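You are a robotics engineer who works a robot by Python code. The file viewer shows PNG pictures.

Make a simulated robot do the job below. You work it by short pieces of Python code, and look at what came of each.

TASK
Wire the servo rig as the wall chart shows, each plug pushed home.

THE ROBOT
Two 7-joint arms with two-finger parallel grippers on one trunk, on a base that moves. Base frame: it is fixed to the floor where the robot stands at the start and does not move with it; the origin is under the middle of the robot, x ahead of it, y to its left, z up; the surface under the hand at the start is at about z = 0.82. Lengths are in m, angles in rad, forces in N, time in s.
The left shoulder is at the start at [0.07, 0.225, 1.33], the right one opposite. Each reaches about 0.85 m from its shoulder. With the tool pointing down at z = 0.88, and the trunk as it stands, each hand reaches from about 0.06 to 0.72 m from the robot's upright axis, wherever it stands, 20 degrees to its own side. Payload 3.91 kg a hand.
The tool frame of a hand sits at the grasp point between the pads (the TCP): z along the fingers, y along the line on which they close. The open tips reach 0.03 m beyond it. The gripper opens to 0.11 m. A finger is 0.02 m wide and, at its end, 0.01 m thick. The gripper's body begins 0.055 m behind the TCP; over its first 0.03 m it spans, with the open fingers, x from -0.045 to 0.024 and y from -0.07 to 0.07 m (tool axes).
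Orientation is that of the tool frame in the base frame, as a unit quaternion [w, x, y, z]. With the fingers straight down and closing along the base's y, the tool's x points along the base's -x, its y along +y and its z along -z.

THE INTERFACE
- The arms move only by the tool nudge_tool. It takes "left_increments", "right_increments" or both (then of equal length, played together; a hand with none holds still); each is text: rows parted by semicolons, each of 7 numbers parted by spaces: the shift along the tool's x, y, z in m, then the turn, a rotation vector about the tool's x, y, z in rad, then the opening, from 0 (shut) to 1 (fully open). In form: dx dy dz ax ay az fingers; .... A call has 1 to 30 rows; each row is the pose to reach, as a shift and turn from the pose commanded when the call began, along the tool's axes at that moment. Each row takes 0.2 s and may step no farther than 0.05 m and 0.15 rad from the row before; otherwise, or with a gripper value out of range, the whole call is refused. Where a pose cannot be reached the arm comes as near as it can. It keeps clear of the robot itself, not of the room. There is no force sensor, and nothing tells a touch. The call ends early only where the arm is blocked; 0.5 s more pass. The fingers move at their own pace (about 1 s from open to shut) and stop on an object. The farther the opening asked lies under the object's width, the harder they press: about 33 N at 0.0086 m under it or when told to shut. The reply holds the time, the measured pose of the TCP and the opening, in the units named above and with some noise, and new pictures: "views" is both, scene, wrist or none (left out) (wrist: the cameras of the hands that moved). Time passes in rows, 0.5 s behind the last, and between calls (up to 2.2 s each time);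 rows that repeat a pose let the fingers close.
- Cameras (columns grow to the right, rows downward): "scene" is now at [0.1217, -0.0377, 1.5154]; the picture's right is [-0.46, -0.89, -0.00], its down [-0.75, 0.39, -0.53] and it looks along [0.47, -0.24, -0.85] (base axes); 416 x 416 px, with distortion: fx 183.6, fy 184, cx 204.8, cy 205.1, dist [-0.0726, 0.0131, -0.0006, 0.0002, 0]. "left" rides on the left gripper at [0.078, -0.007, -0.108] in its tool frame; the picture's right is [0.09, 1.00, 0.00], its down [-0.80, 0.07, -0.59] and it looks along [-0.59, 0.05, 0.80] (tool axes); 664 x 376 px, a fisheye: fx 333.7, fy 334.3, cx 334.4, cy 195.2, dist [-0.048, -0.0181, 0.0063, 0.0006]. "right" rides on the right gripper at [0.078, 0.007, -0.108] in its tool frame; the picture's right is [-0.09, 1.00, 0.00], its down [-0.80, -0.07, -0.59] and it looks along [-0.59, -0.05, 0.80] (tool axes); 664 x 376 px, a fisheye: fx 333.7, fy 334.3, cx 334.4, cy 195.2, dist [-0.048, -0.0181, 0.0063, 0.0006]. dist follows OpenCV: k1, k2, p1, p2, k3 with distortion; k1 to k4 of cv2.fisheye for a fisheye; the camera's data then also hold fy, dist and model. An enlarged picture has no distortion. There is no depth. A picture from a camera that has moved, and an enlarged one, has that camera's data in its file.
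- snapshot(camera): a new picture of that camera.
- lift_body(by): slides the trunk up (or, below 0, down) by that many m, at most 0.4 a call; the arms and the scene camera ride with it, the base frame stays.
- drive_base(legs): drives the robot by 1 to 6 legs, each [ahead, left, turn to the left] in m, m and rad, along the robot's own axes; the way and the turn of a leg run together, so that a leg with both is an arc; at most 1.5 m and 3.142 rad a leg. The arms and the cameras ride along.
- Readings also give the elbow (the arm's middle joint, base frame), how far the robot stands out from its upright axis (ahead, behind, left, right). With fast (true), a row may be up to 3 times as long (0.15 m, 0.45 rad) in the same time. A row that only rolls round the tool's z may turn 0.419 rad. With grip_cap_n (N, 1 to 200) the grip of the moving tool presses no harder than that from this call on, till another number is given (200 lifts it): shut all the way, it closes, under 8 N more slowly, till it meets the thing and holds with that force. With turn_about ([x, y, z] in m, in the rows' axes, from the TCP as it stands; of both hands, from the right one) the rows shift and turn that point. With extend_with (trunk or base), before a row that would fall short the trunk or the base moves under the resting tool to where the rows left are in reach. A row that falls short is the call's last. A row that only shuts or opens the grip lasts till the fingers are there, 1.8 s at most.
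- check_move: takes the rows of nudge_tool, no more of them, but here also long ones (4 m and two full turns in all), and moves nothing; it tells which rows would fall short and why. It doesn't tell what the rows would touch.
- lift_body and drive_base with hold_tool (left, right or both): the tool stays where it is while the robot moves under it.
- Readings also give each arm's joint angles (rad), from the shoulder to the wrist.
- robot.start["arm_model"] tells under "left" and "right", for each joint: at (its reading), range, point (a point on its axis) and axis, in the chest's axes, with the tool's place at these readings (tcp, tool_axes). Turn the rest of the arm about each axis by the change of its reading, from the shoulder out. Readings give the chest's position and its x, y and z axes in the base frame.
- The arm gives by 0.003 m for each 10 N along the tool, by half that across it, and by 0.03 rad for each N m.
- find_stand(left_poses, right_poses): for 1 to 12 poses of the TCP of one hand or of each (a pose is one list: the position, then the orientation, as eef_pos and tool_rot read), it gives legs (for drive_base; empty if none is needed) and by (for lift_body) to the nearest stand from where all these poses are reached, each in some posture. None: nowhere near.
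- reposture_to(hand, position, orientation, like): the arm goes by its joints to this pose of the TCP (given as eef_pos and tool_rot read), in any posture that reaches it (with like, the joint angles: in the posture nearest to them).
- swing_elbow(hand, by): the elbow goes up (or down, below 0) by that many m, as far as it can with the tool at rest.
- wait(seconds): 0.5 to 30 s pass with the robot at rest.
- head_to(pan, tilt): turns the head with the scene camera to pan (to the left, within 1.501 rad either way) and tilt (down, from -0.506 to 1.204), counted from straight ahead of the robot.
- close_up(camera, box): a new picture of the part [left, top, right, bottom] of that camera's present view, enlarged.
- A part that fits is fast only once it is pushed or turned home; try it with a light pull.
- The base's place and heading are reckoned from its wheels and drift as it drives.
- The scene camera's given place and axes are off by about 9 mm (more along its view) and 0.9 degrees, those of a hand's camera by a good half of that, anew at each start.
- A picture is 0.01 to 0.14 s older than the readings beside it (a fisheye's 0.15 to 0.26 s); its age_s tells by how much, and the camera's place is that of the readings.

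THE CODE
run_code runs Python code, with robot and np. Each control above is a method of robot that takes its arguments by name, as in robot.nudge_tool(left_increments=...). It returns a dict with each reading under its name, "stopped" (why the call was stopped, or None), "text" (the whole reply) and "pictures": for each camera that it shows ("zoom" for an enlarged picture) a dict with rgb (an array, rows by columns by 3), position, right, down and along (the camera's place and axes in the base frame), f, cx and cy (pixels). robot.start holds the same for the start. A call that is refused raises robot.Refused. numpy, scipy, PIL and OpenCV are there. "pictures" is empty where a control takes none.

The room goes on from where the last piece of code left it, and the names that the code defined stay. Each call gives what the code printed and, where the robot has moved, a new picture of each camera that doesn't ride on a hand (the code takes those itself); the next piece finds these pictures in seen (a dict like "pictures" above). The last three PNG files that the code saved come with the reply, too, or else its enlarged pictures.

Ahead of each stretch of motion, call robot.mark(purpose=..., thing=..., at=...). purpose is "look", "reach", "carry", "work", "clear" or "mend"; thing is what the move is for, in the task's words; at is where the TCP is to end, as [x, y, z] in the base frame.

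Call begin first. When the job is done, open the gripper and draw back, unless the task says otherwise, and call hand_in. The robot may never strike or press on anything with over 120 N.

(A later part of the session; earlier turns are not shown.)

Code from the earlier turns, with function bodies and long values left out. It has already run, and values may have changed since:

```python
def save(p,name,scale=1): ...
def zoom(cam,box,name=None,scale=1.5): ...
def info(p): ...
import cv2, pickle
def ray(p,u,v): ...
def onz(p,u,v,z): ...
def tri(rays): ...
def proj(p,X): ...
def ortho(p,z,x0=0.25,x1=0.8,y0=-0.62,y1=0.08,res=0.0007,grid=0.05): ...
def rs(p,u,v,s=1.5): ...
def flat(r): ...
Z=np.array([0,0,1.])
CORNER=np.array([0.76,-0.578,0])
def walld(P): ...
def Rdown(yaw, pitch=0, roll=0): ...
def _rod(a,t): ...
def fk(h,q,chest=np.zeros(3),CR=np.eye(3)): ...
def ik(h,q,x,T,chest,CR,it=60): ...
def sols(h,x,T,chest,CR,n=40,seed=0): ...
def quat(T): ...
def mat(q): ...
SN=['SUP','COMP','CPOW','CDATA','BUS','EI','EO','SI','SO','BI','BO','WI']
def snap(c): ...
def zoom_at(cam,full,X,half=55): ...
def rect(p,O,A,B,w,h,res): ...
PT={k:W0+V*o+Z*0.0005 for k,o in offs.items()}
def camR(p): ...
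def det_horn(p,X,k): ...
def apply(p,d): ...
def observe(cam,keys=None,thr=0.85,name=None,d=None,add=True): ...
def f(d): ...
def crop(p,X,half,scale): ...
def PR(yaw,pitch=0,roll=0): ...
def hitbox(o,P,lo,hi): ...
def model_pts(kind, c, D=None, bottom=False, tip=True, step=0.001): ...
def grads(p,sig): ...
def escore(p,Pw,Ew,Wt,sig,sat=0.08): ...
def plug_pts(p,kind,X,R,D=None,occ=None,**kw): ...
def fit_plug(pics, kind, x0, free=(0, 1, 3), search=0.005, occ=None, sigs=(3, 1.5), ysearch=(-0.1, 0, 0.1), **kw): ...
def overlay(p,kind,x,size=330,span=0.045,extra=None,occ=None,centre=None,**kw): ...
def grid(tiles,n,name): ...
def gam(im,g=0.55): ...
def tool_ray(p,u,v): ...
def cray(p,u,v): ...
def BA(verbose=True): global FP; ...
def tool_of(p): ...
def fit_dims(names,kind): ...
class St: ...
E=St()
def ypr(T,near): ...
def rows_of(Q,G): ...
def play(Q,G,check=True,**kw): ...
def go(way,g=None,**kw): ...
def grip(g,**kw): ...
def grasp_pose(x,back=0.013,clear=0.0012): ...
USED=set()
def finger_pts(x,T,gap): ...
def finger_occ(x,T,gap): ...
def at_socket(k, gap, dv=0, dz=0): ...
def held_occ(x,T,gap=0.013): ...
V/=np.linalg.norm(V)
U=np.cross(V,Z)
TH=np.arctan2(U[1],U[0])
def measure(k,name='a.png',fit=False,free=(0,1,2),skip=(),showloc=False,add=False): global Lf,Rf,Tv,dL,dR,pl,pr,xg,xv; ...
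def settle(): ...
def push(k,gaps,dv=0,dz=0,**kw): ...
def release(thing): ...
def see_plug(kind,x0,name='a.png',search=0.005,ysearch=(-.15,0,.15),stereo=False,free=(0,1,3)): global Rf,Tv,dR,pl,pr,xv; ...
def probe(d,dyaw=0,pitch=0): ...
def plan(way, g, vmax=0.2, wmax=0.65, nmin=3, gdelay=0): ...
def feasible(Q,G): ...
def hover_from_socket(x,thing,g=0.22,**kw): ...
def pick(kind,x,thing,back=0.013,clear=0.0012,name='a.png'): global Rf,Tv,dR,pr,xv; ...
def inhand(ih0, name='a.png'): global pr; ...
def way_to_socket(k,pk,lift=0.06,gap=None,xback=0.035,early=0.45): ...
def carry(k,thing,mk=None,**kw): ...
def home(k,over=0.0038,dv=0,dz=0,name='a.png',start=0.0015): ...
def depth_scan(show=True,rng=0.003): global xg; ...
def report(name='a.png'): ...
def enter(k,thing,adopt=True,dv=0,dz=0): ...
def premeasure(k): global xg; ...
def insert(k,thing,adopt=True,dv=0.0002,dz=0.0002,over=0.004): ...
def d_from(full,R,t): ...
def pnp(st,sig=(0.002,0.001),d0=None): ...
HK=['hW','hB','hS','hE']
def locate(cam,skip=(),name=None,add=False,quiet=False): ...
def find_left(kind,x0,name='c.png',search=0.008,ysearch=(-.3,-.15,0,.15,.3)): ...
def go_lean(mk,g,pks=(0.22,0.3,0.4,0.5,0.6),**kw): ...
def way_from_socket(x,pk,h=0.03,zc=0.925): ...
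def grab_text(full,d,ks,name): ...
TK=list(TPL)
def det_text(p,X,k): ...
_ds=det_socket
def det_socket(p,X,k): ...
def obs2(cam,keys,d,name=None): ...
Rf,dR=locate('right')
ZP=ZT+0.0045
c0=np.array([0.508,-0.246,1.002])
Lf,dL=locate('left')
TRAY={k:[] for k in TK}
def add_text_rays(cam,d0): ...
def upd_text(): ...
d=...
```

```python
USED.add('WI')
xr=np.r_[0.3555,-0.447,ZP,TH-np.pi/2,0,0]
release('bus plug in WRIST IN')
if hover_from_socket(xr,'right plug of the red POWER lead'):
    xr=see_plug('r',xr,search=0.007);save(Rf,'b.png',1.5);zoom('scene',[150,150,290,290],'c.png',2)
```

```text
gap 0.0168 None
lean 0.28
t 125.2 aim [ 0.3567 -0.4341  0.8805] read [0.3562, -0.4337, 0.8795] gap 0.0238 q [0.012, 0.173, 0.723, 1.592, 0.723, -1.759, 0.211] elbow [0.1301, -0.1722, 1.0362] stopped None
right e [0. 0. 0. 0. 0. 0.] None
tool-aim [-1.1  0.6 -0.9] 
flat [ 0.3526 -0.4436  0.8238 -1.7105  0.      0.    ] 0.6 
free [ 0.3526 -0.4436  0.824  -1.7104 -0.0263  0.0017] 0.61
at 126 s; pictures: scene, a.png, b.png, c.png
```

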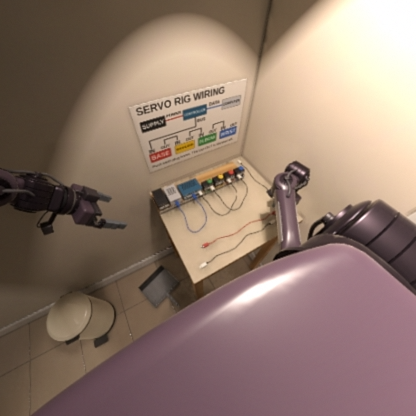

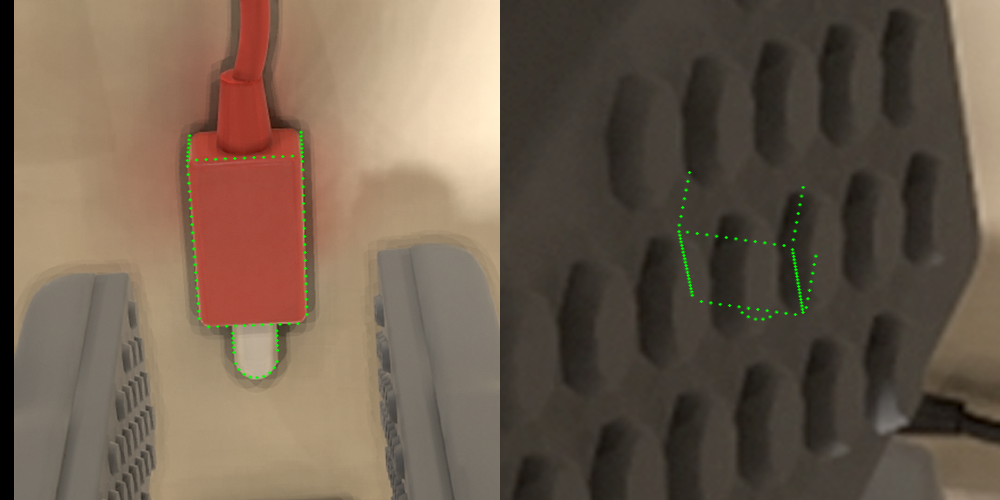

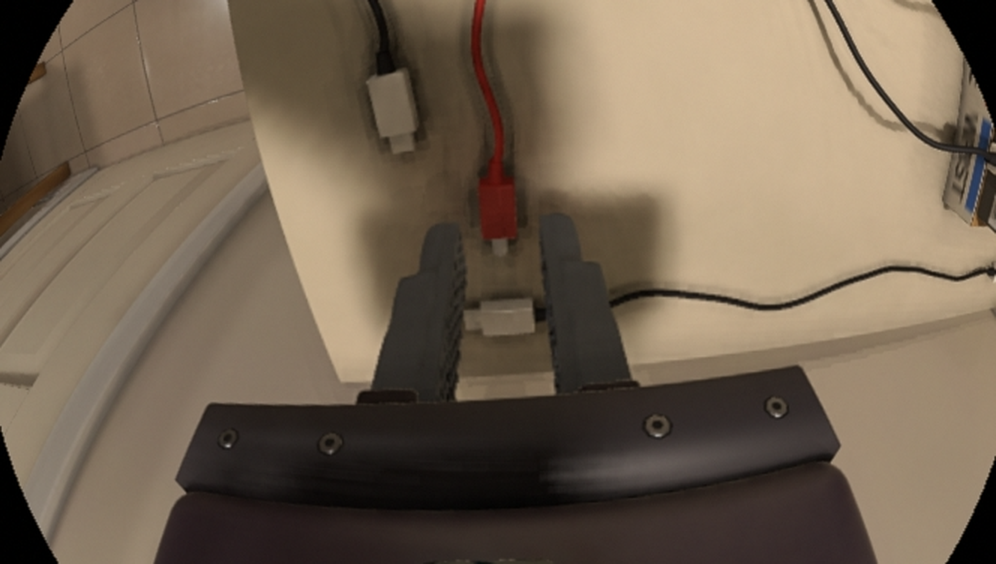

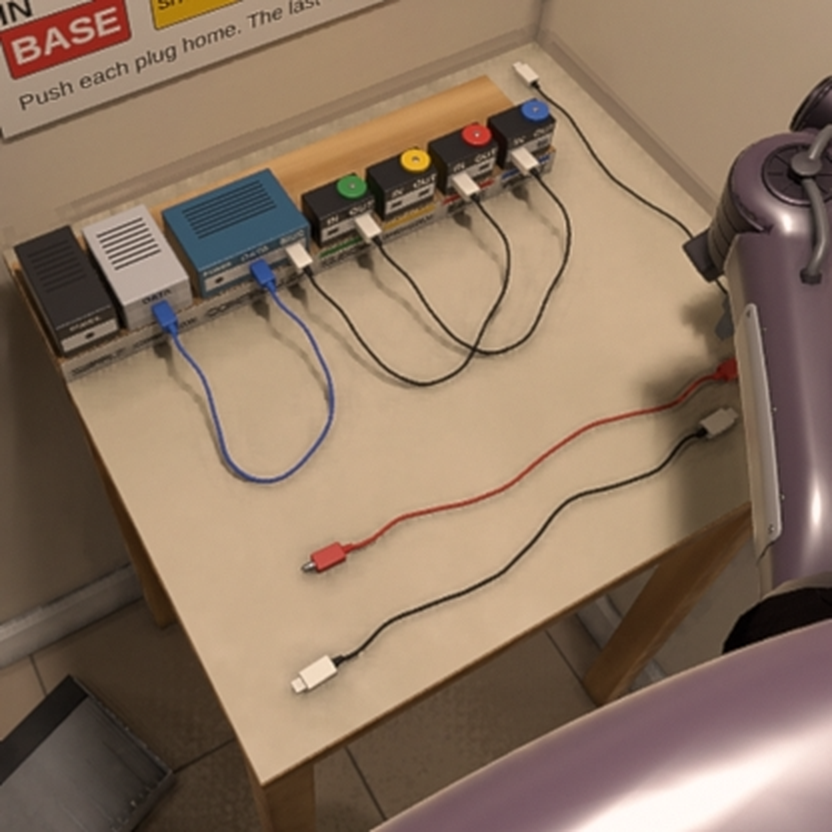

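```python
Rc=apply(Rf,dR);tl=[];EST={}
for k,(u,v),yaw in [('k1R',(397,130),-1.6),('k4N',(482,317),TH-np.pi)]:
    X=onz(Rc,u/1.5,v/1.5,ZP);p=apply(zoom_at('right',Rc,X),dR);x,s=fit_plug([p],'k',np.r_[X,yaw,0,0],search=0.006);EST[k]=x;print(k,x,s,'wall',walld(x[:3]));tl.append(overlay(p,'k',x,size=300,span=0.05))
grid(tl,2,'d.png')
ok=pick('r',xr,'right plug of the red POWER lead',back=0.0135,clear=0.0012,name='b.png')
if ok and carry('CPOW','red POWER plug to CONTROLLER POWER',lift=0.08,early=0.4):
    premeasure('CPOW');save(Lf,'c.png',1.5)
```

```text
k1R [ 0.3266 -0.3967  0.8238 -1.6136  0.      0.    ] 0.5669213948514826 wall 0.14134489776139827
k4N [ 0.3377 -0.4826  0.8238 -3.2208  0.      0.    ] 0.6024839098329701 wall 0.056775102057316375
t 126.8 aim [ 0.3545 -0.4303  0.8505] read [0.3546, -0.4304, 0.8521] gap 0.0238 q [0.044, 0.124, 0.759, 1.529, 0.731, -1.667, 0.213] elbow [0.1388, -0.1567, 1.0362] stopped None
gap 0.012 None
in hand [-13.08   0.01  26.6 ] 0.63
lean 0.28
t 132.9 aim [ 0.5961 -0.134   0.892 ] read [0.596, -0.1329, 0.8923] gap 0.012 q [0.36, 0.005, 0.14, 1.347, -0.382, -1.707, 0.335] elbow [0.2334, -0.11, 1.0579] stopped None
right e [0.1 1.4 1.1 0.4 0.3 0.2] {'SUP': 0.05, 'CPOW': 0.05, 'EI': 0.12, 'SI': 0.02, 'SO': 0.03, 'BO': 0.02, 'hB': 0.27, 'hS': 0.19, 'tSUP': 0.24, 'tCOMP': 0.24, 'tBUS': 0.16, 'tEI': 0.08, 'tSI': 0.1, 'tSO': 0.12, 'tBI': 0.12, 'tBO': 0.12, 'tWI': 0.06, 'tEO': 0.09}
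left e [ 0.4  0.4  0.1  0.2 -0.2 -0.1] {'SUP': 0.04, 'tSUP': 0.21}
tool-aim(UVZ mm) [-0.1   1.57  0.44] ypr-TH [-0.0009 -0.0071 -0.0063] | in hand [-13.08   0.01  26.6 ] pitch 0.0 score 0 | nose-socket [-3.91  1.38  0.6 ] face gap 13.41
scan [0.22 0.21 0.19 0.17 0.18 0.2  0.21 0.22 0.23 0.23 0.24 0.25 0.28 0.32 0.38 0.43 0.45 0.43 0.37 0.3  0.24] best 1.8 0.45
CPOW in hand [-14.53  -0.36  28.02] nose-socket [-2.45  0.99 -0.81]
at 134 s; pictures: scene, b.png, a.png, c.png
```

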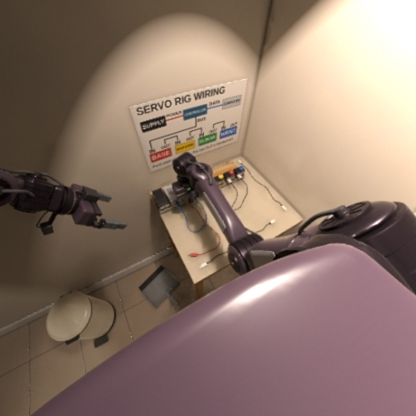

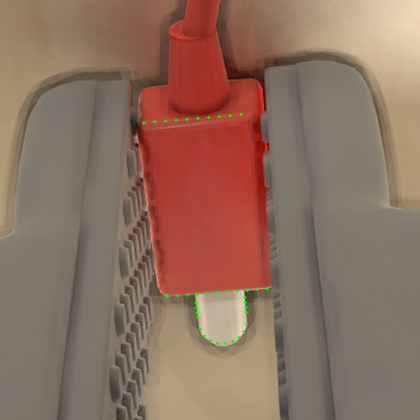

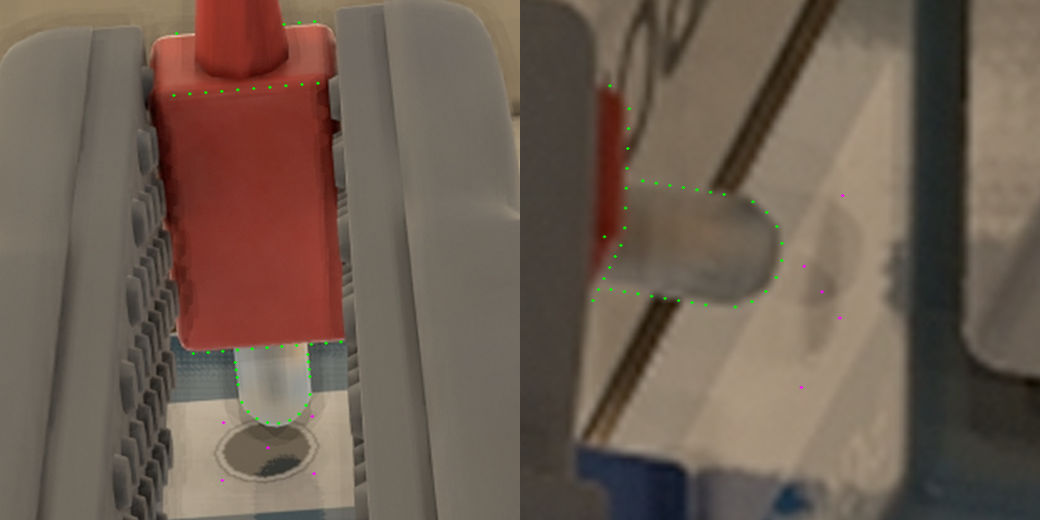

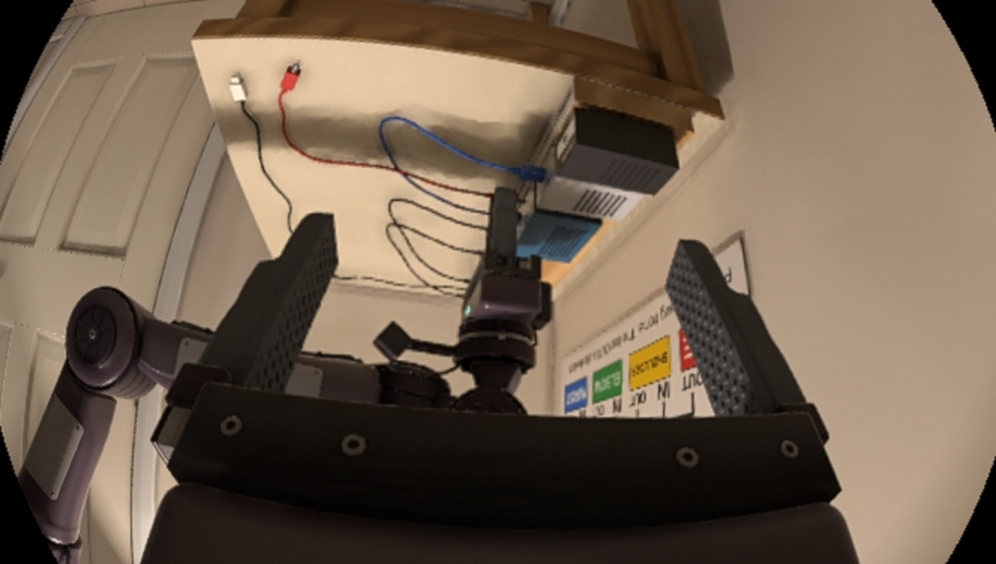

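```python
print(insert('CPOW','push the red plug home in CONTROLLER POWER',dv=0.0002,dz=0.0))
```

```text
t 135.0 aim [ 0.6038 -0.1341  0.8934] read [0.6022, -0.1336, 0.8916] gap 0.0119 q [0.4, 0.007, 0.148, 1.297, -0.377, -1.712, 0.326] elbow [0.2468, -0.1113, 1.0595] stopped None
tool-aim(UVZ mm) [-0.75 -0.34  0.12] ypr-TH [-0.0018  0.0121 -0.0003] | in hand [-14.53  -0.36  28.02] pitch 0.0 score 0 | nose-socket [ 4.11 -0.19 -0.17] face gap 5.39
t 137.1 aim [ 0.6068 -0.1346  0.8932] read [0.608, -0.1356, 0.8925] gap 0.0119 q [0.41, 0.01, 0.145, 1.285, -0.374, -1.702, 0.326] elbow [0.249, -0.1112, 1.0626] stopped None
tool-aim(UVZ mm) [ 2.   -0.15  0.11] ypr-TH [-0.0023  0.0069 -0.0004] | in hand [-14.53  -0.36  28.02] pitch 0.0 score 0 | nose-socket [10.   -0.22 -0.2 ] face gap -0.5
True
at 138 s; pictures: scene, b.png, a.png
```

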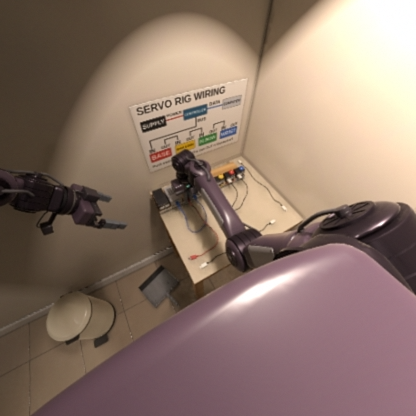

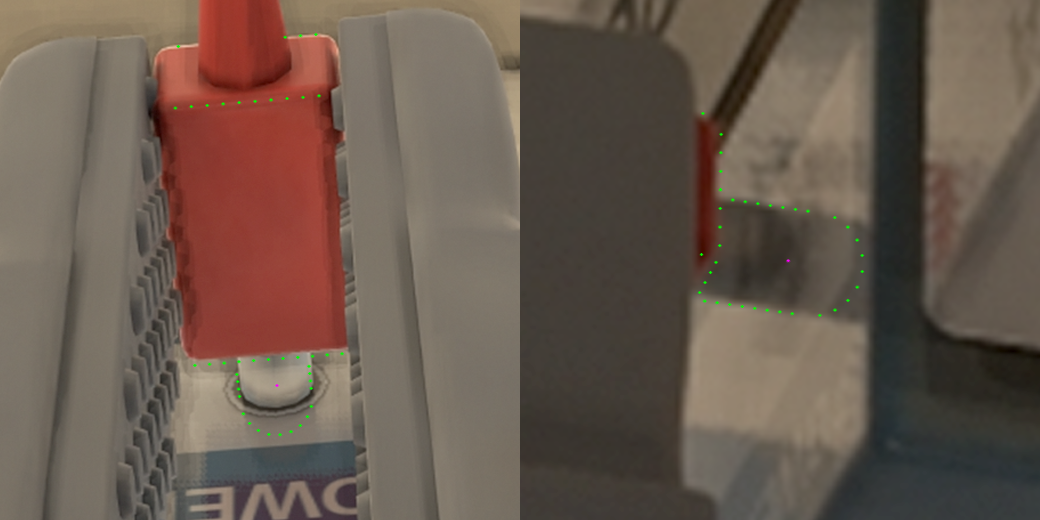

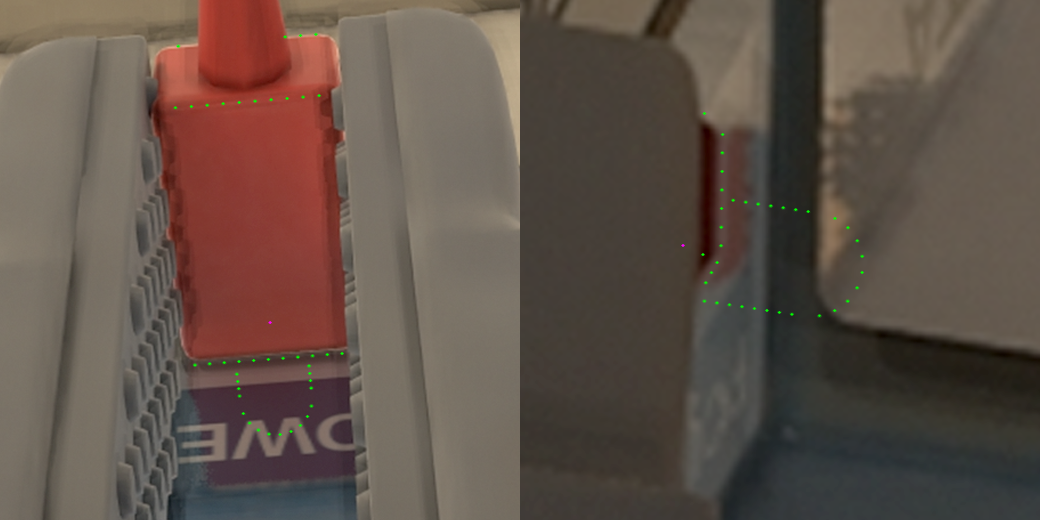

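```python
Lf,dL=locate('left');X=onz(apply(Lf,dL),292/1.5,72/1.5,ZP);print(X)
xr,s=find_left('r',np.r_[X,1.35,0,0],search=0.008,ysearch=(-.45,-.3,-.15,0,.15,.3))
if s>0.45:
    release('red plug in CONTROLLER POWER')
    if hover_from_socket(xr,'left plug of the red POWER lead'):
        xr=see_plug('r',xr,stereo=True);save(Rf,'b.png',1.5)
```

```text
left e [ 0.  0.  0. -0. -0.  0.] {'SUP': 0.02, 'tSUP': 0.14}
[ 0.4021 -0.0186  0.8238]
left finds [ 0.3949 -0.0111  0.8238  1.2775  0.      0.    ] 0.69
gap 0.0171 None
lean 0.28
t 143.8 aim [ 0.3911 -0.0235  0.8805] read [0.3906, -0.0253, 0.8813] gap 0.0237 q [-0.248, 0.169, -0.396, 2.018, 0.354, -1.735, -1.201] elbow [0.0531, -0.1484, 1.0367] stopped None
right e [ 0.5  0.6  0.1  0.5 -0.3  0.3] {'SUP': 0.03, 'tSUP': 0.08, 'tCOMP': 0.1}
tool-aim [ 1.5 -1.4  0.8] 
flat [ 0.3936 -0.011   0.8238  1.2697  0.      0.    ] 0.53 
free [ 0.3936 -0.011   0.8238  1.2667 -0.0268  0.0191] 0.55
stereo [ 0.3941 -0.0099  0.8218  1.2737  0.      0.    ] 0.49
at 144 s; pictures: scene, c.png, a.png, b.png
```

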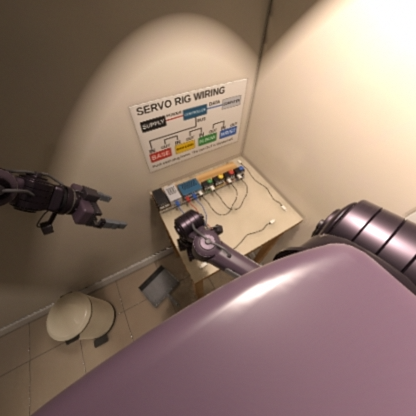

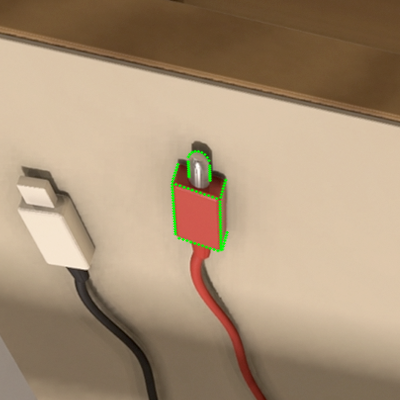

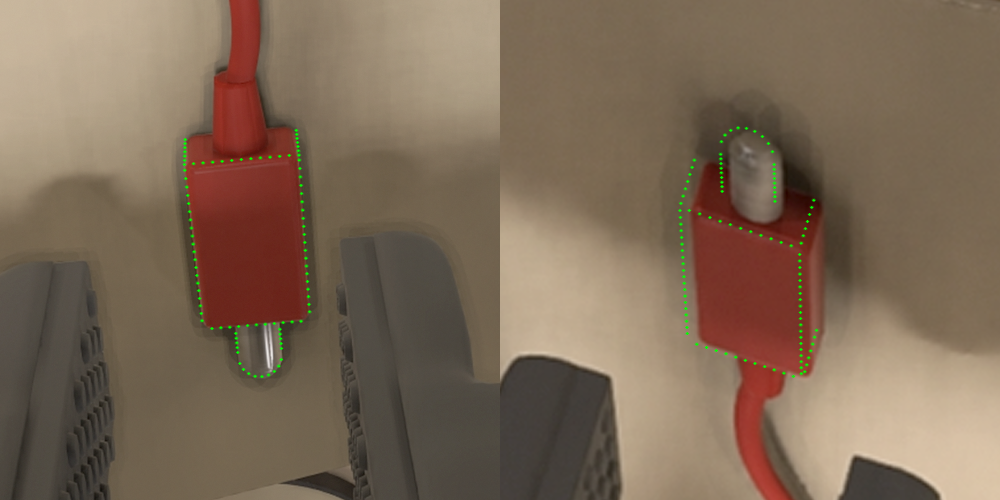

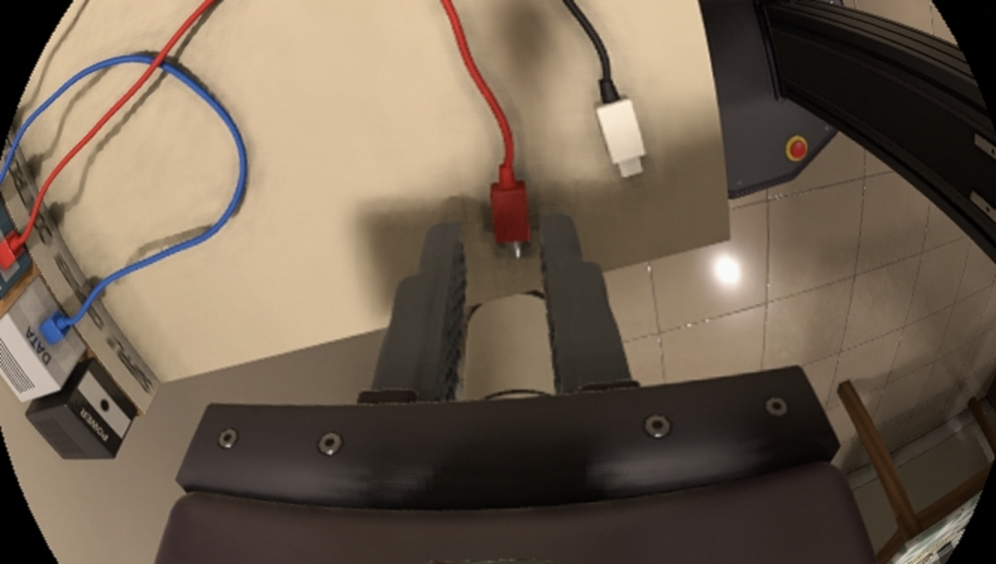

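```python
ok=pick('r',xr,'left plug of the red POWER lead',back=0.0132,clear=0.0006,name='b.png')
E.ih[2]=0.0268
if ok and carry('SUP','red POWER plug to SUPPLY POWER',lift=0.065,early=0.35):
    premeasure('SUP');save(Lf,'c.png',1.5)
```

```text
t 145.5 aim [ 0.3897 -0.0236  0.8499] read [0.3879, -0.0253, 0.8507] gap 0.0237 q [-0.278, 0.136, -0.377, 1.944, 0.347, -1.641, -1.222] elbow [0.0462, -0.1367, 1.0353] stopped None
gap 0.0116 None
in hand [-13.33   0.01  26.  ] 0.6
lean 0.3
t 151.9 aim [ 0.6054 -0.0285  0.8922] read [0.603, -0.0276, 0.8923] gap 0.0116 q [0.538, -0.099, -0.351, 1.077, 1.196, -1.672, -0.759] elbow [0.2813, -0.072, 1.0844] stopped None
right e [ 0.1  1.7  1.  -0.4 -0.3 -0.2] {'SUP': 0.02, 'EI': 0.09, 'SI': 0.01, 'SO': 0.02, 'hS': 0.14, 'tCOMP': 0.09, 'tCPOW': 0.1, 'tCDATA': 0.14, 'tBUS': 0.07, 'tEI': 0.1, 'tSI': 0.03, 'tEO': 0.13}
left e [ 0.3  0.3  0.1  0.2 -0.2 -0.1] {'SUP': 0.03, 'tSUP': 0.18}
tool-aim(UVZ mm) [-1.23  1.56 -0.18] ypr-TH [ 0.0088 -0.0028  0.0007] | in hand [-13.33   0.01  26.8 ] pitch 0.0 score 0 | nose-socket [-5.15  1.78 -0.12] face gap 14.65
scan [0.18 0.2  0.21 0.22 0.25 0.31 0.38 0.43 0.48 0.49 0.44 0.34 0.24 0.19 0.16 0.15 0.13 0.15 0.16 0.17 0.17] best -0.4 0.5
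SUP in hand [-13.8    0.08  26.49] nose-socket [-4.68  1.86  0.2 ]
at 152 s; pictures: scene, b.png, a.png, c.png
```

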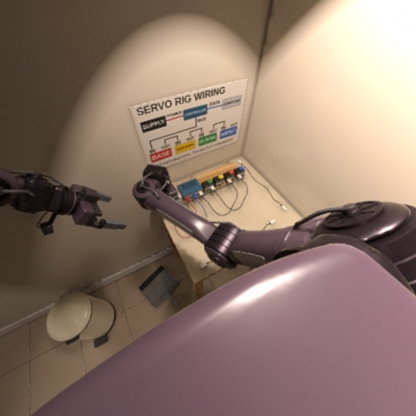

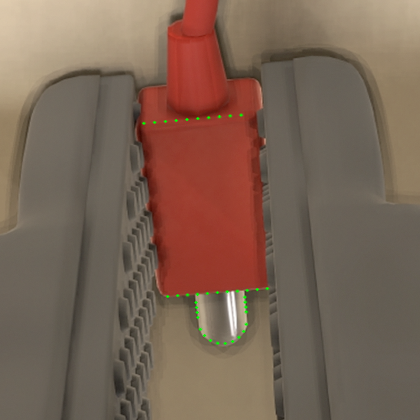

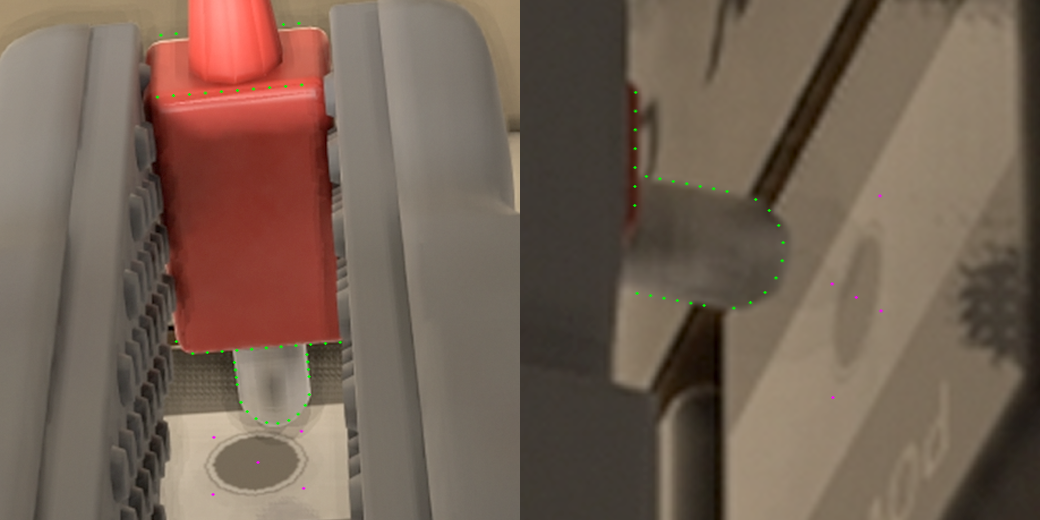

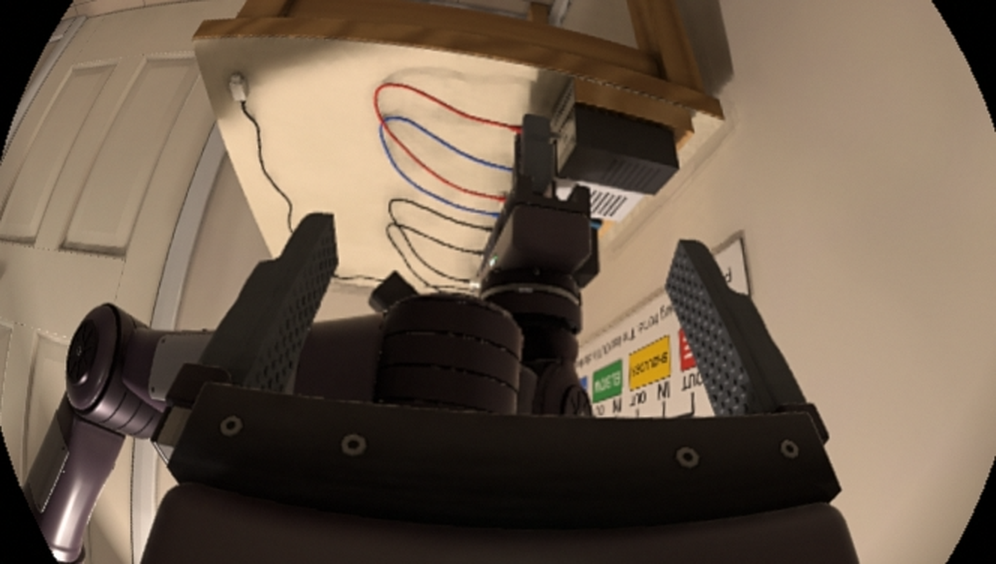

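```python
print(insert('SUP','push the red plug home in SUPPLY POWER',dv=0.0005,dz=0.0))
```

```text
t 153.7 aim [ 0.6141 -0.0288  0.8919] read [0.6131, -0.0299, 0.891] gap 0.0116 q [0.571, -0.12, -0.304, 1.021, 1.159, -1.651, -0.749] elbow [0.2868, -0.064, 1.088] stopped None
tool-aim(UVZ mm) [-1.2  -0.96  0.07] ypr-TH [0.0005 0.0088 0.0043] | in hand [-13.8    0.08  26.49] pitch 0.0 score 0 | nose-socket [ 3.77 -0.34 -0.13] face gap 5.73
t 155.6 aim [ 0.617  -0.0297  0.8917] read [0.6176, -0.0303, 0.8927] gap 0.0116 q [0.579, -0.127, -0.286, 1.012, 1.145, -1.634, -0.747] elbow [0.2887, -0.0602, 1.093] stopped None
tool-aim(UVZ mm) [ 1.44 -0.35  0.17] ypr-TH [0.002  0.0039 0.0052] | in hand [-13.8    0.08  26.49] pitch 0.0 score 0 | nose-socket [ 9.54 -0.24 -0.09] face gap -0.04
True
at 156 s; pictures: scene, b.png, a.png
```

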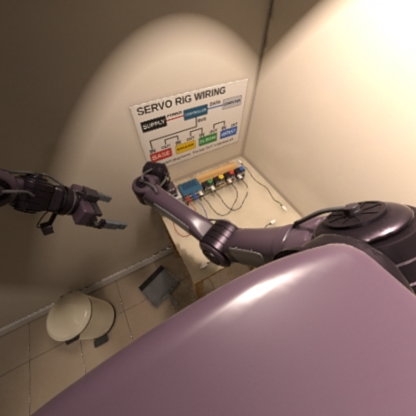

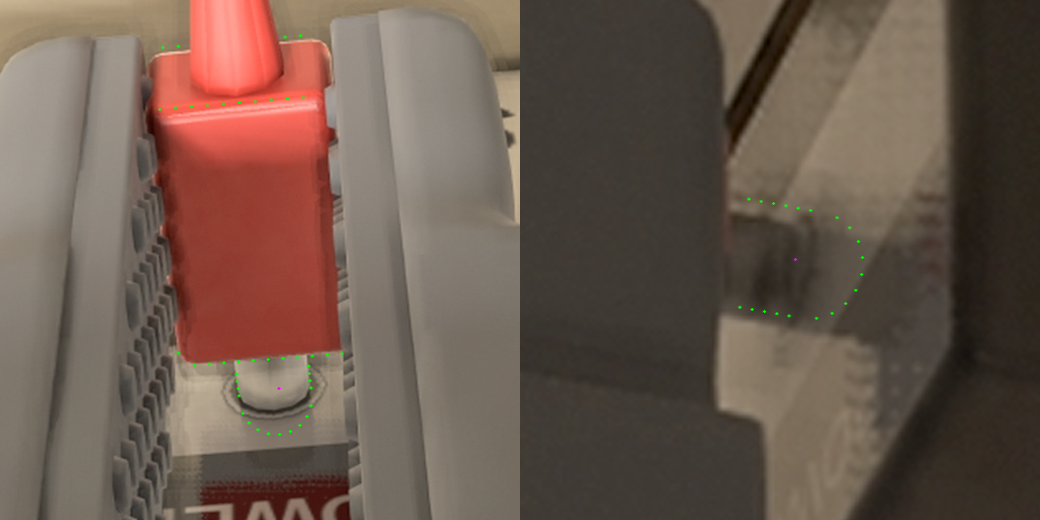

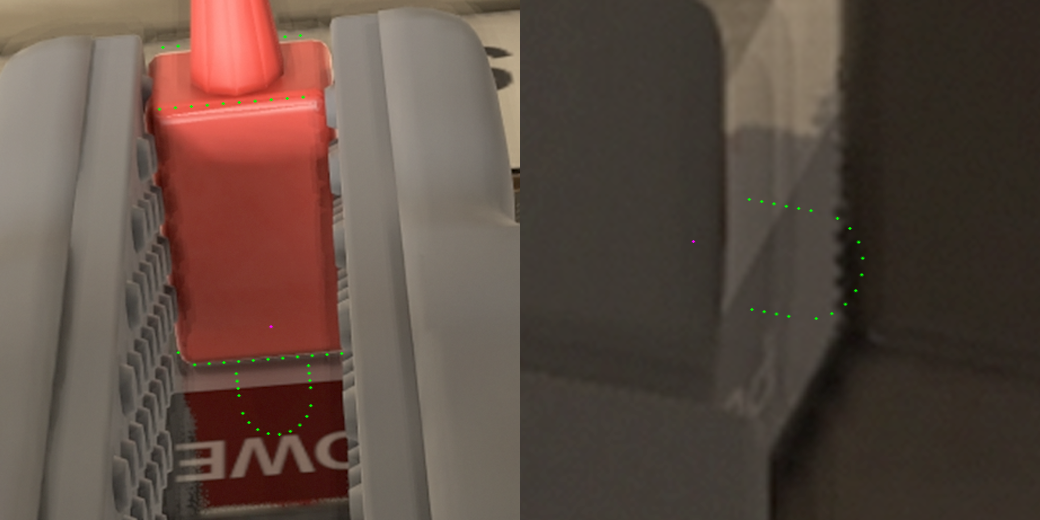

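```python
xk=np.r_[0.3432,-0.0288,ZP,1.507,0,0]
release('red plug in SUPPLY POWER')
if hover_from_socket(xk,'left plug of the third black bus lead'):
    xk=see_plug('k',xk,stereo=True);save(Rf,'b.png',1.5)
    Lf,dL=locate('left');save(Lf,'c.png',1.5)
```

```text
gap 0.017 None
lean 0.28
t 161.3 aim [ 0.3424 -0.0418  0.8805] read [0.3419, -0.0413, 0.8813] gap 0.0238 q [-0.382, 0.288, -0.464, 2.142, 0.628, -1.689, -1.595] elbow [0.0203, -0.182, 1.0537] stopped None
right e [ 0.1  0.3  0.1  0.1 -0.1  0.2] {'tSUP': 0.03}
tool-aim [ 0.3 -0.5  0.8] 
flat [ 0.3422 -0.0281  0.8238  1.5296  0.      0.    ] 0.63 
free [ 0.3421 -0.0294  0.8259  1.5279  0.0002 -0.0195] 0.67
stereo [ 0.3424 -0.0276  0.823   1.5281  0.      0.    ] 0.45
left e [-0.2  0.  -0.3  0.  -0.1 -0.1] {'EI': 0.11, 'SI': 0.12, 'SO': 0.4, 'hW': 0.24, 'hB': 0.24, 'hS': 0.12, 'hE': 0.17, 'tBUS': 0.14}
at 162 s; pictures: scene, a.png, b.png, c.png
```

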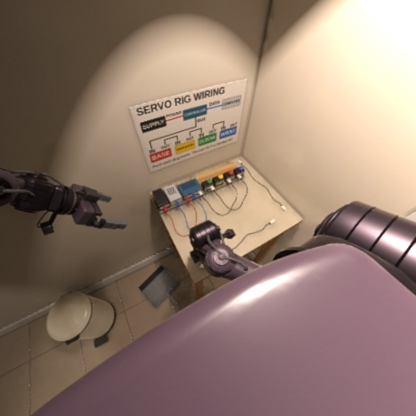

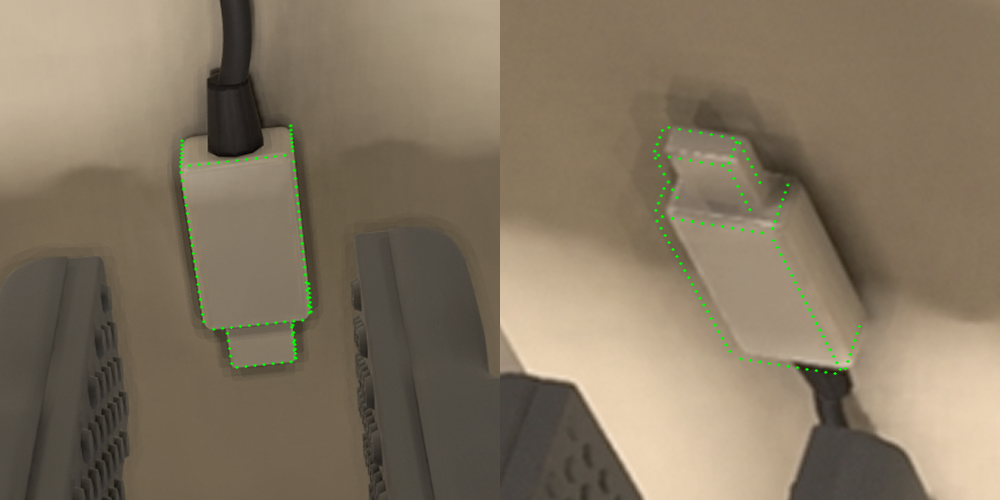

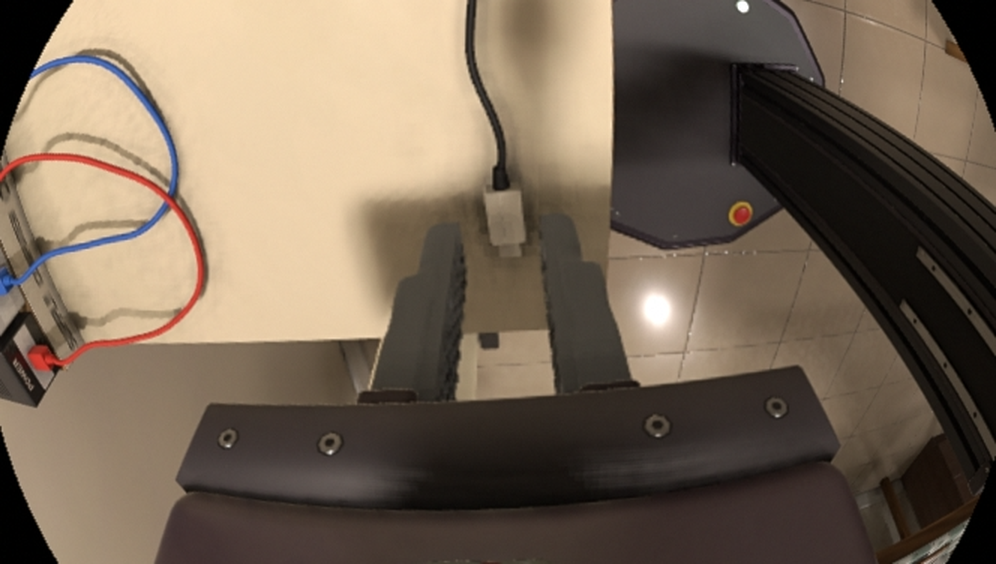

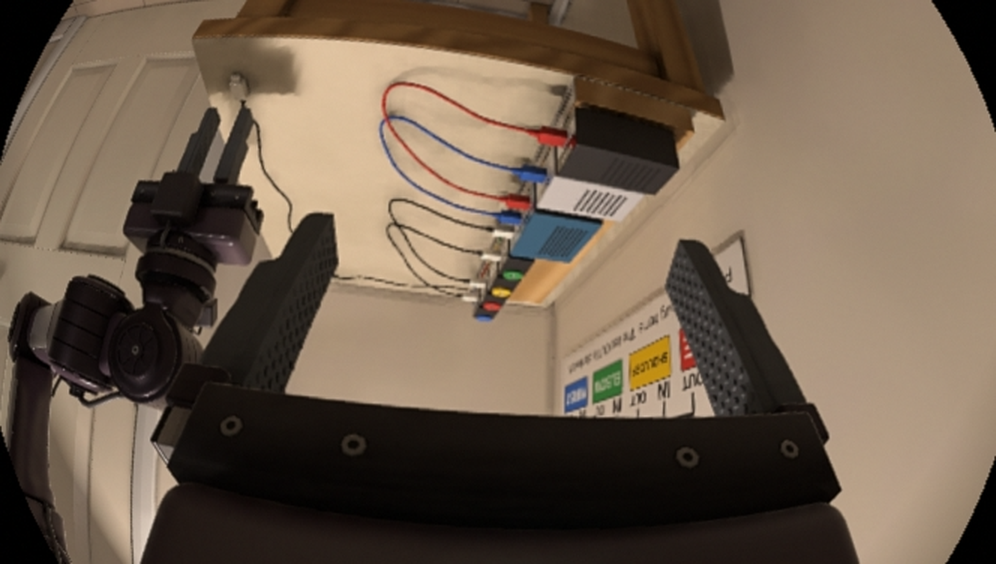

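```python
Lc=apply(Lf,dL);GT={};tl=[]
for k,(u,v),z in [('gA',(586,203),0.9),('gB',(551,252),0.893),('gC',(575,108),0.846),('gD',(546,304),0.846),('gE',(678,166),0.9),('gF',(622,213),0.9),('gG',(576,392),None),('gH',(650,362),None),('gI',(501,293),0.889)]:
    if z: X=onz(Lc,u/1.5,v/1.5,z)
    else: o_,d_=ray(Lc,u/1.5,v/1.5);X=o_+d_*((CORNER-o_)@U)/(d_@U)
    n=X-Lc['position'];dist=np.linalg.norm(n);n/=dist;A=np.cross(Lc['down'],n);A/=np.linalg.norm(A);B=np.cross(n,A);res=dist/2500
    p=apply(zoom_at('left',Lc,X),dL);im,_=rect(p,X,A,B,121*res,121*res,res);GT[k]=(im,A,B,res);PT[k]=X;tl.append(im)
grid(tl,9,'d.png')
def det_gen(p,X,k):
    t,A,B,res=GT[k];im,P=rect(p,X,A,B,181*res,181*res,res)
    f=lambda a:cv2.GaussianBlur(np.log(a.astype(np.float32)+20),(0,0),1.2)
    c=cv2.matchTemplate(f(im),f(t),cv2.TM_CCOEFF_NORMED);j,i=np.unravel_index(c.argmax(),c.shape)
    out=np.zeros((160,260,3),np.uint8)
    if not(0<j<c.shape[0]-1 and 0<i<c.shape[1]-1): return None,0,out
    di=0.5*(c[j,i-1]-c[j,i+1])/(c[j,i-1]-2*c[j,i]+c[j,i+1]);dj=0.5*(c[j-1,i]-c[j+1,i])/(c[j-1,i]-2*c[j,i]+c[j+1,i])
    return P[0,0]+A*(i+di+60)*res+B*(j+dj+60)*res,float(c.max()),out
def det_socket(p,X,k): return det_gen(p,X,k) if k[0]=='g' else det_text(p,X,k) if k[0]=='t' else _ds(p,X,k)
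_o2=obs2
def obs2(cam,keys,d,name=None):
    st=_o2(cam,keys,d,name)
    if cam=='left': st['obs'].update(observe(cam,list(GT),thr=0.88,add=False,d=d)['obs'])
    return st
Lf,dL=locate('left')
ok=pick('k',xk,'left plug of the third black bus lead',back=0.0135,clear=0.001,name='b.png')
def mk(pk):
    P,o=at_socket('EI',0.0115,dv=0.002);x0=E.x.copy()
    return [(x0+Z*0.014,(E.yaw,-0.1*pk,0)),(np.array([0.44,-0.088,0.915]),(1.15,-pk,0)),(np.array([0.53,-0.175,0.93]),(0.55,-pk,0)),(P-U*0.014+Z*0.03+V*0.004,(TH+0.06,-0.7*pk,0)),(P-U*0.004+Z*0.013,(TH,-0.25*pk,0)),(P,o)]
if ok and carry('EI','bus plug to ELBOW IN',mk=mk):
    premeasure('EI');save(Lf,'c.png',1.5)
```

```text
left e [-0.1 -0.  -0.1  0.  -0.1 -0. ] {'EI': 0.1, 'SI': 0.11, 'SO': 0.39, 'hW': 0.21, 'hB': 0.18, 'hS': 0.13, 'hE': 0.17, 'tBUS': 0.16, 'gA': 0.04, 'gB': 0.23, 'gC': 0.03, 'gD': 0.01, 'gE': 0.05, 'gF': 0.08, 'gG': 0.02, 'gH': 0.05, 'gI': 0.02}
t 163.0 aim [ 0.3417 -0.0416  0.8503] read [0.3399, -0.0414, 0.8503] gap 0.0238 q [-0.405, 0.225, -0.435, 2.053, 0.609, -1.604, -1.648] elbow [0.0126, -0.1657, 1.0548] stopped None
gap 0.012 None
in hand [-13.23   0.13  26.4 ] 0.63
lean 0.28
t 168.3 aim [ 0.589  -0.2318  0.8918] read [0.5867, -0.2324, 0.8914] gap 0.0121 q [0.478, 0.134, 0.002, 1.154, 1.047, -1.703, -1.014] elbow [0.2677, -0.147, 1.0749] stopped None
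right e [ 0.7  3.3  2.   0.7 -0.5  0. ] {'SI': 0.08, 'SO': 0.05, 'BO': 0.03, 'hW': 0.17, 'hB': 0.37, 'tSUP': 0.06, 'tCOMP': 0.07, 'tCPOW': 0.05, 'tCDATA': 0.06, 'tBUS': 0.07, 'tEI': 0.16, 'tSI': 0.11, 'tSO': 0.06, 'tBI': 0.06, 'tBO': 0.07, 'tWI': 0.07}
left e [ 0.3  0.  -0.  -0.1  0.2  0.2] {'hS': 0.2, 'tSUP': 0.14, 'tCOMP': 0.12, 'gA': 0.07, 'gC': 0.1, 'gD': 0.12, 'gE': 0.06, 'gF': 0.06, 'gG': 0.13, 'gH': 0.02}
tool-aim(UVZ mm) [-0.67 -0.07 -0.76] ypr-TH [-0.0021  0.0073 -0.003 ] | in hand [-13.23   0.13  26.4 ] pitch 0.0 score 0 | nose-socket [-5.36  1.81 -0.91] face gap 12.36
scan [0.24 0.21 0.2  0.19 0.18 0.19 0.23 0.28 0.33 0.38 0.42 0.43 0.39 0.35 0.3  0.26 0.22 0.18 0.16 0.14 0.13] best 0.2 0.43
EI in hand [-13.33   0.2   26.56] nose-socket [-5.26  1.88 -1.07]
at 169 s; pictures: scene, b.png, a.png, c.png
```

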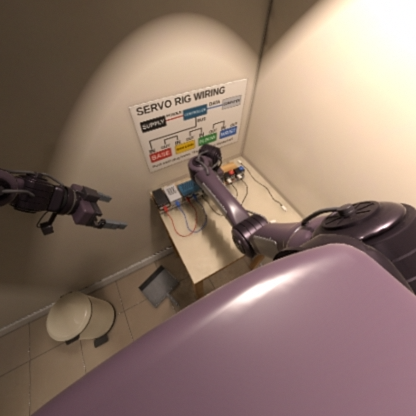

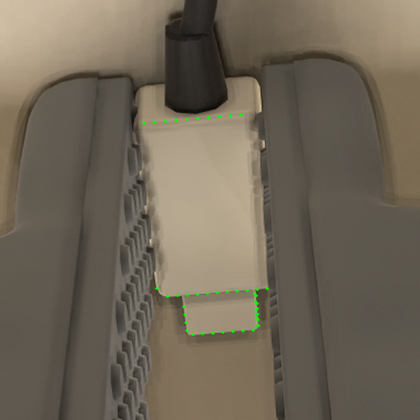

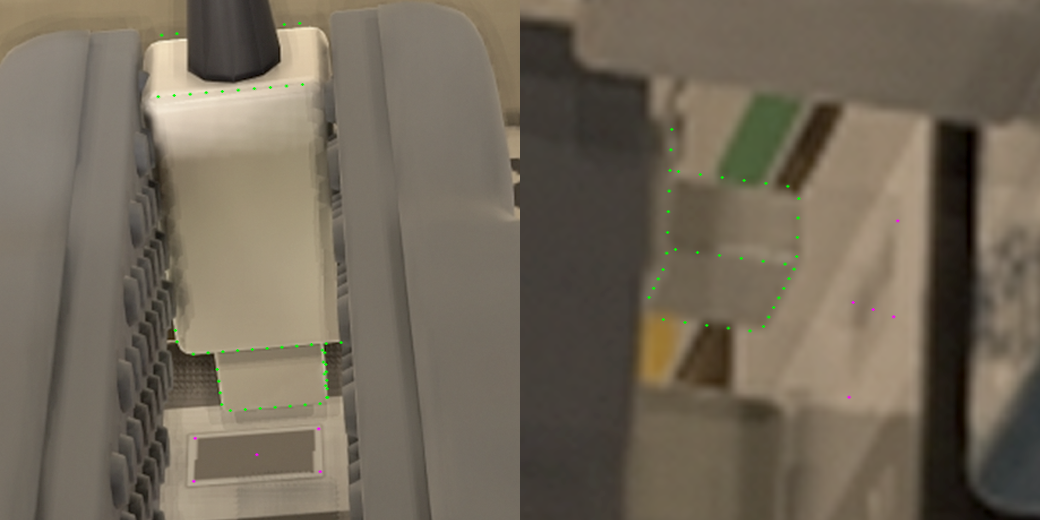

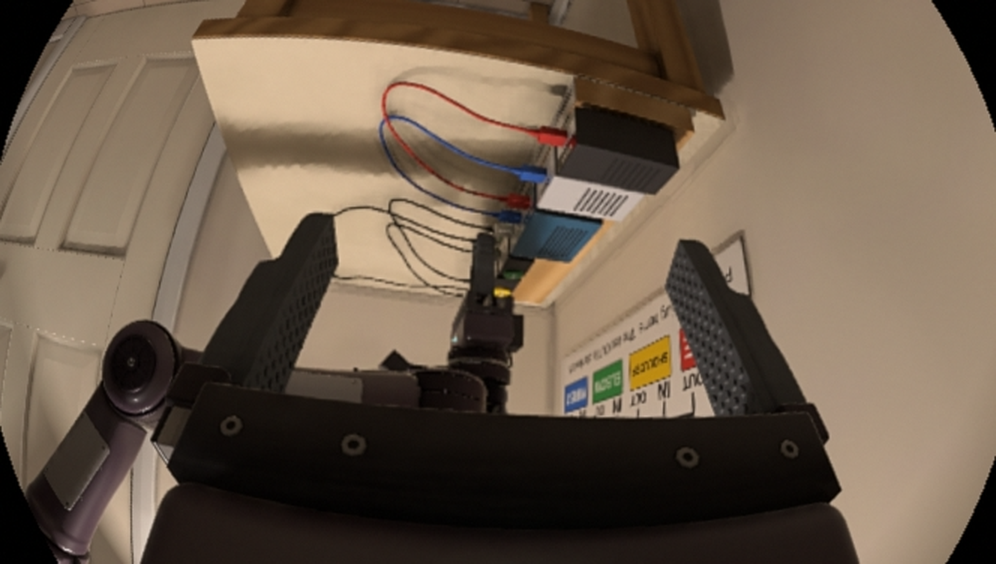

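```python
print(insert('EI','push the bus plug home in ELBOW IN',dv=0.0007,dz=0.0,over=0.0043))
save(Rf,'c.png',1.5)
```

```text
t 170.0 aim [ 0.5984 -0.2341  0.8919] read [0.5947, -0.2347, 0.892] gap 0.0121 q [0.508, 0.12, 0.031, 1.115, 1.026, -1.677, -1.016] elbow [0.2723, -0.1451, 1.0788] stopped None
tool-aim(UVZ mm) [-2.89 -0.49  0.21] ypr-TH [-0.0034  0.0017  0.0018] | in hand [-13.33   0.2   26.56] pitch 0.0 score 0 | nose-socket [2.27 0.19 0.17] face gap 4.73
t 171.9 aim [ 0.5989 -0.2344  0.8918] read [0.5989, -0.2351, 0.8924] gap 0.012 q [0.518, 0.115, 0.038, 1.103, 1.016, -1.665, -1.012] elbow [0.277, -0.1399, 1.0827] stopped None
tool-aim(UVZ mm) [ 1.15 -0.16  0.21] ypr-TH [-0.001  -0.0044 -0.    ] | in hand [-13.33   0.2   26.56] pitch 0.0 score 0 | nose-socket [6.96 0.22 0.2 ] face gap 0.04
True
at 172 s; pictures: scene, b.png, a.png, c.png
```

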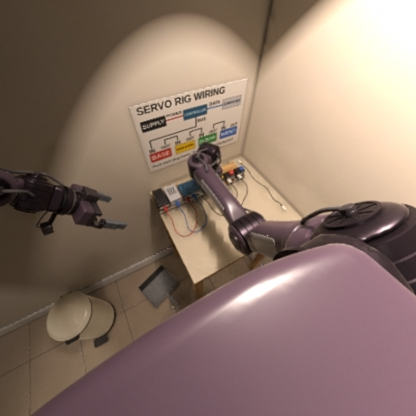

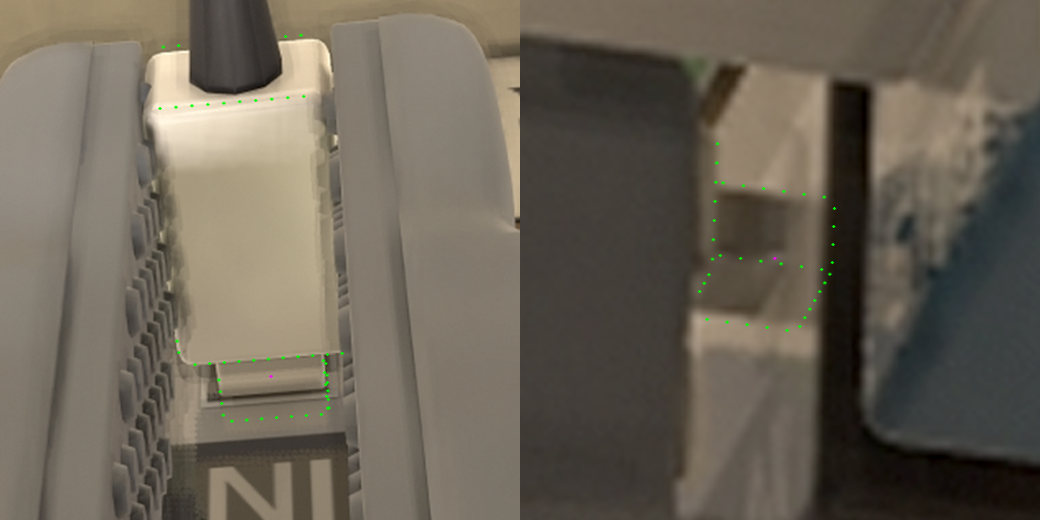

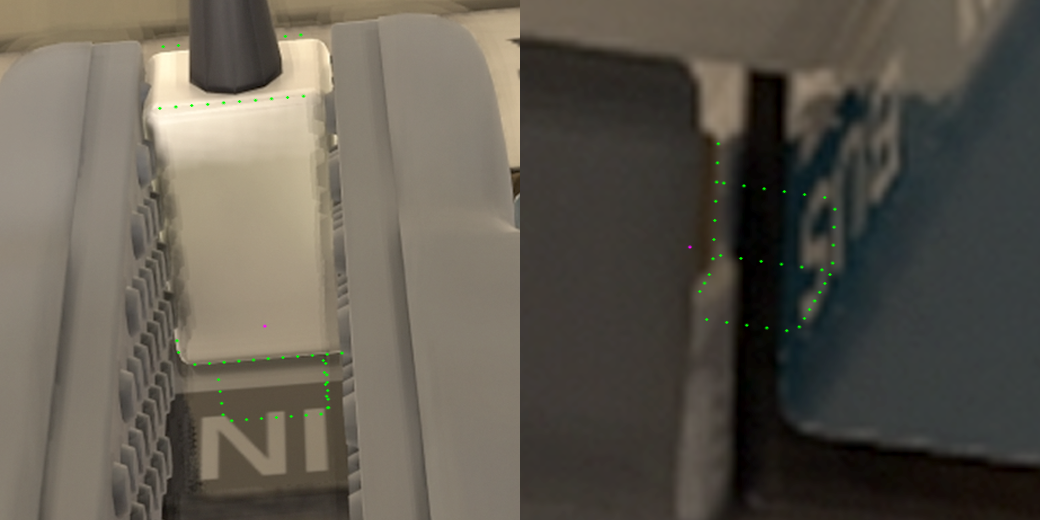

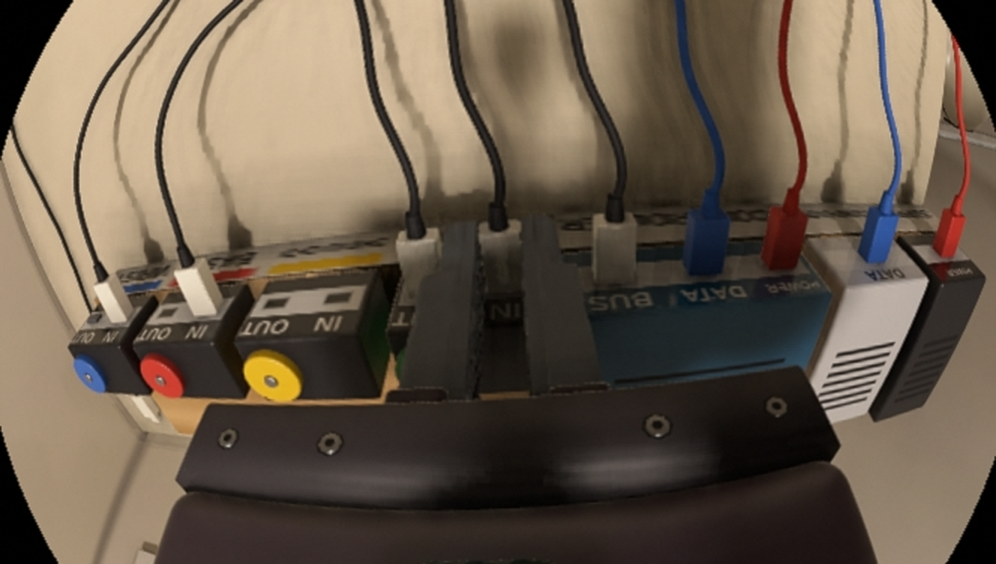

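```python
ps=zoom('scene',[225,175,305,255],'a.png',2)
Lf,dL=locate('left',quiet=True);Lc=apply(Lf,dL);print(proj(Lc,EST['k1R'][:3])*1.5,(proj(ps,EST['k1R'][:3])*2))
p=zoom('left',[170,115,280,225],'b.png',1.2)
```

```text
[[301.0901 252.3538]] [[476.888 493.729]]
at 172 s; pictures: a.png, b.png
```

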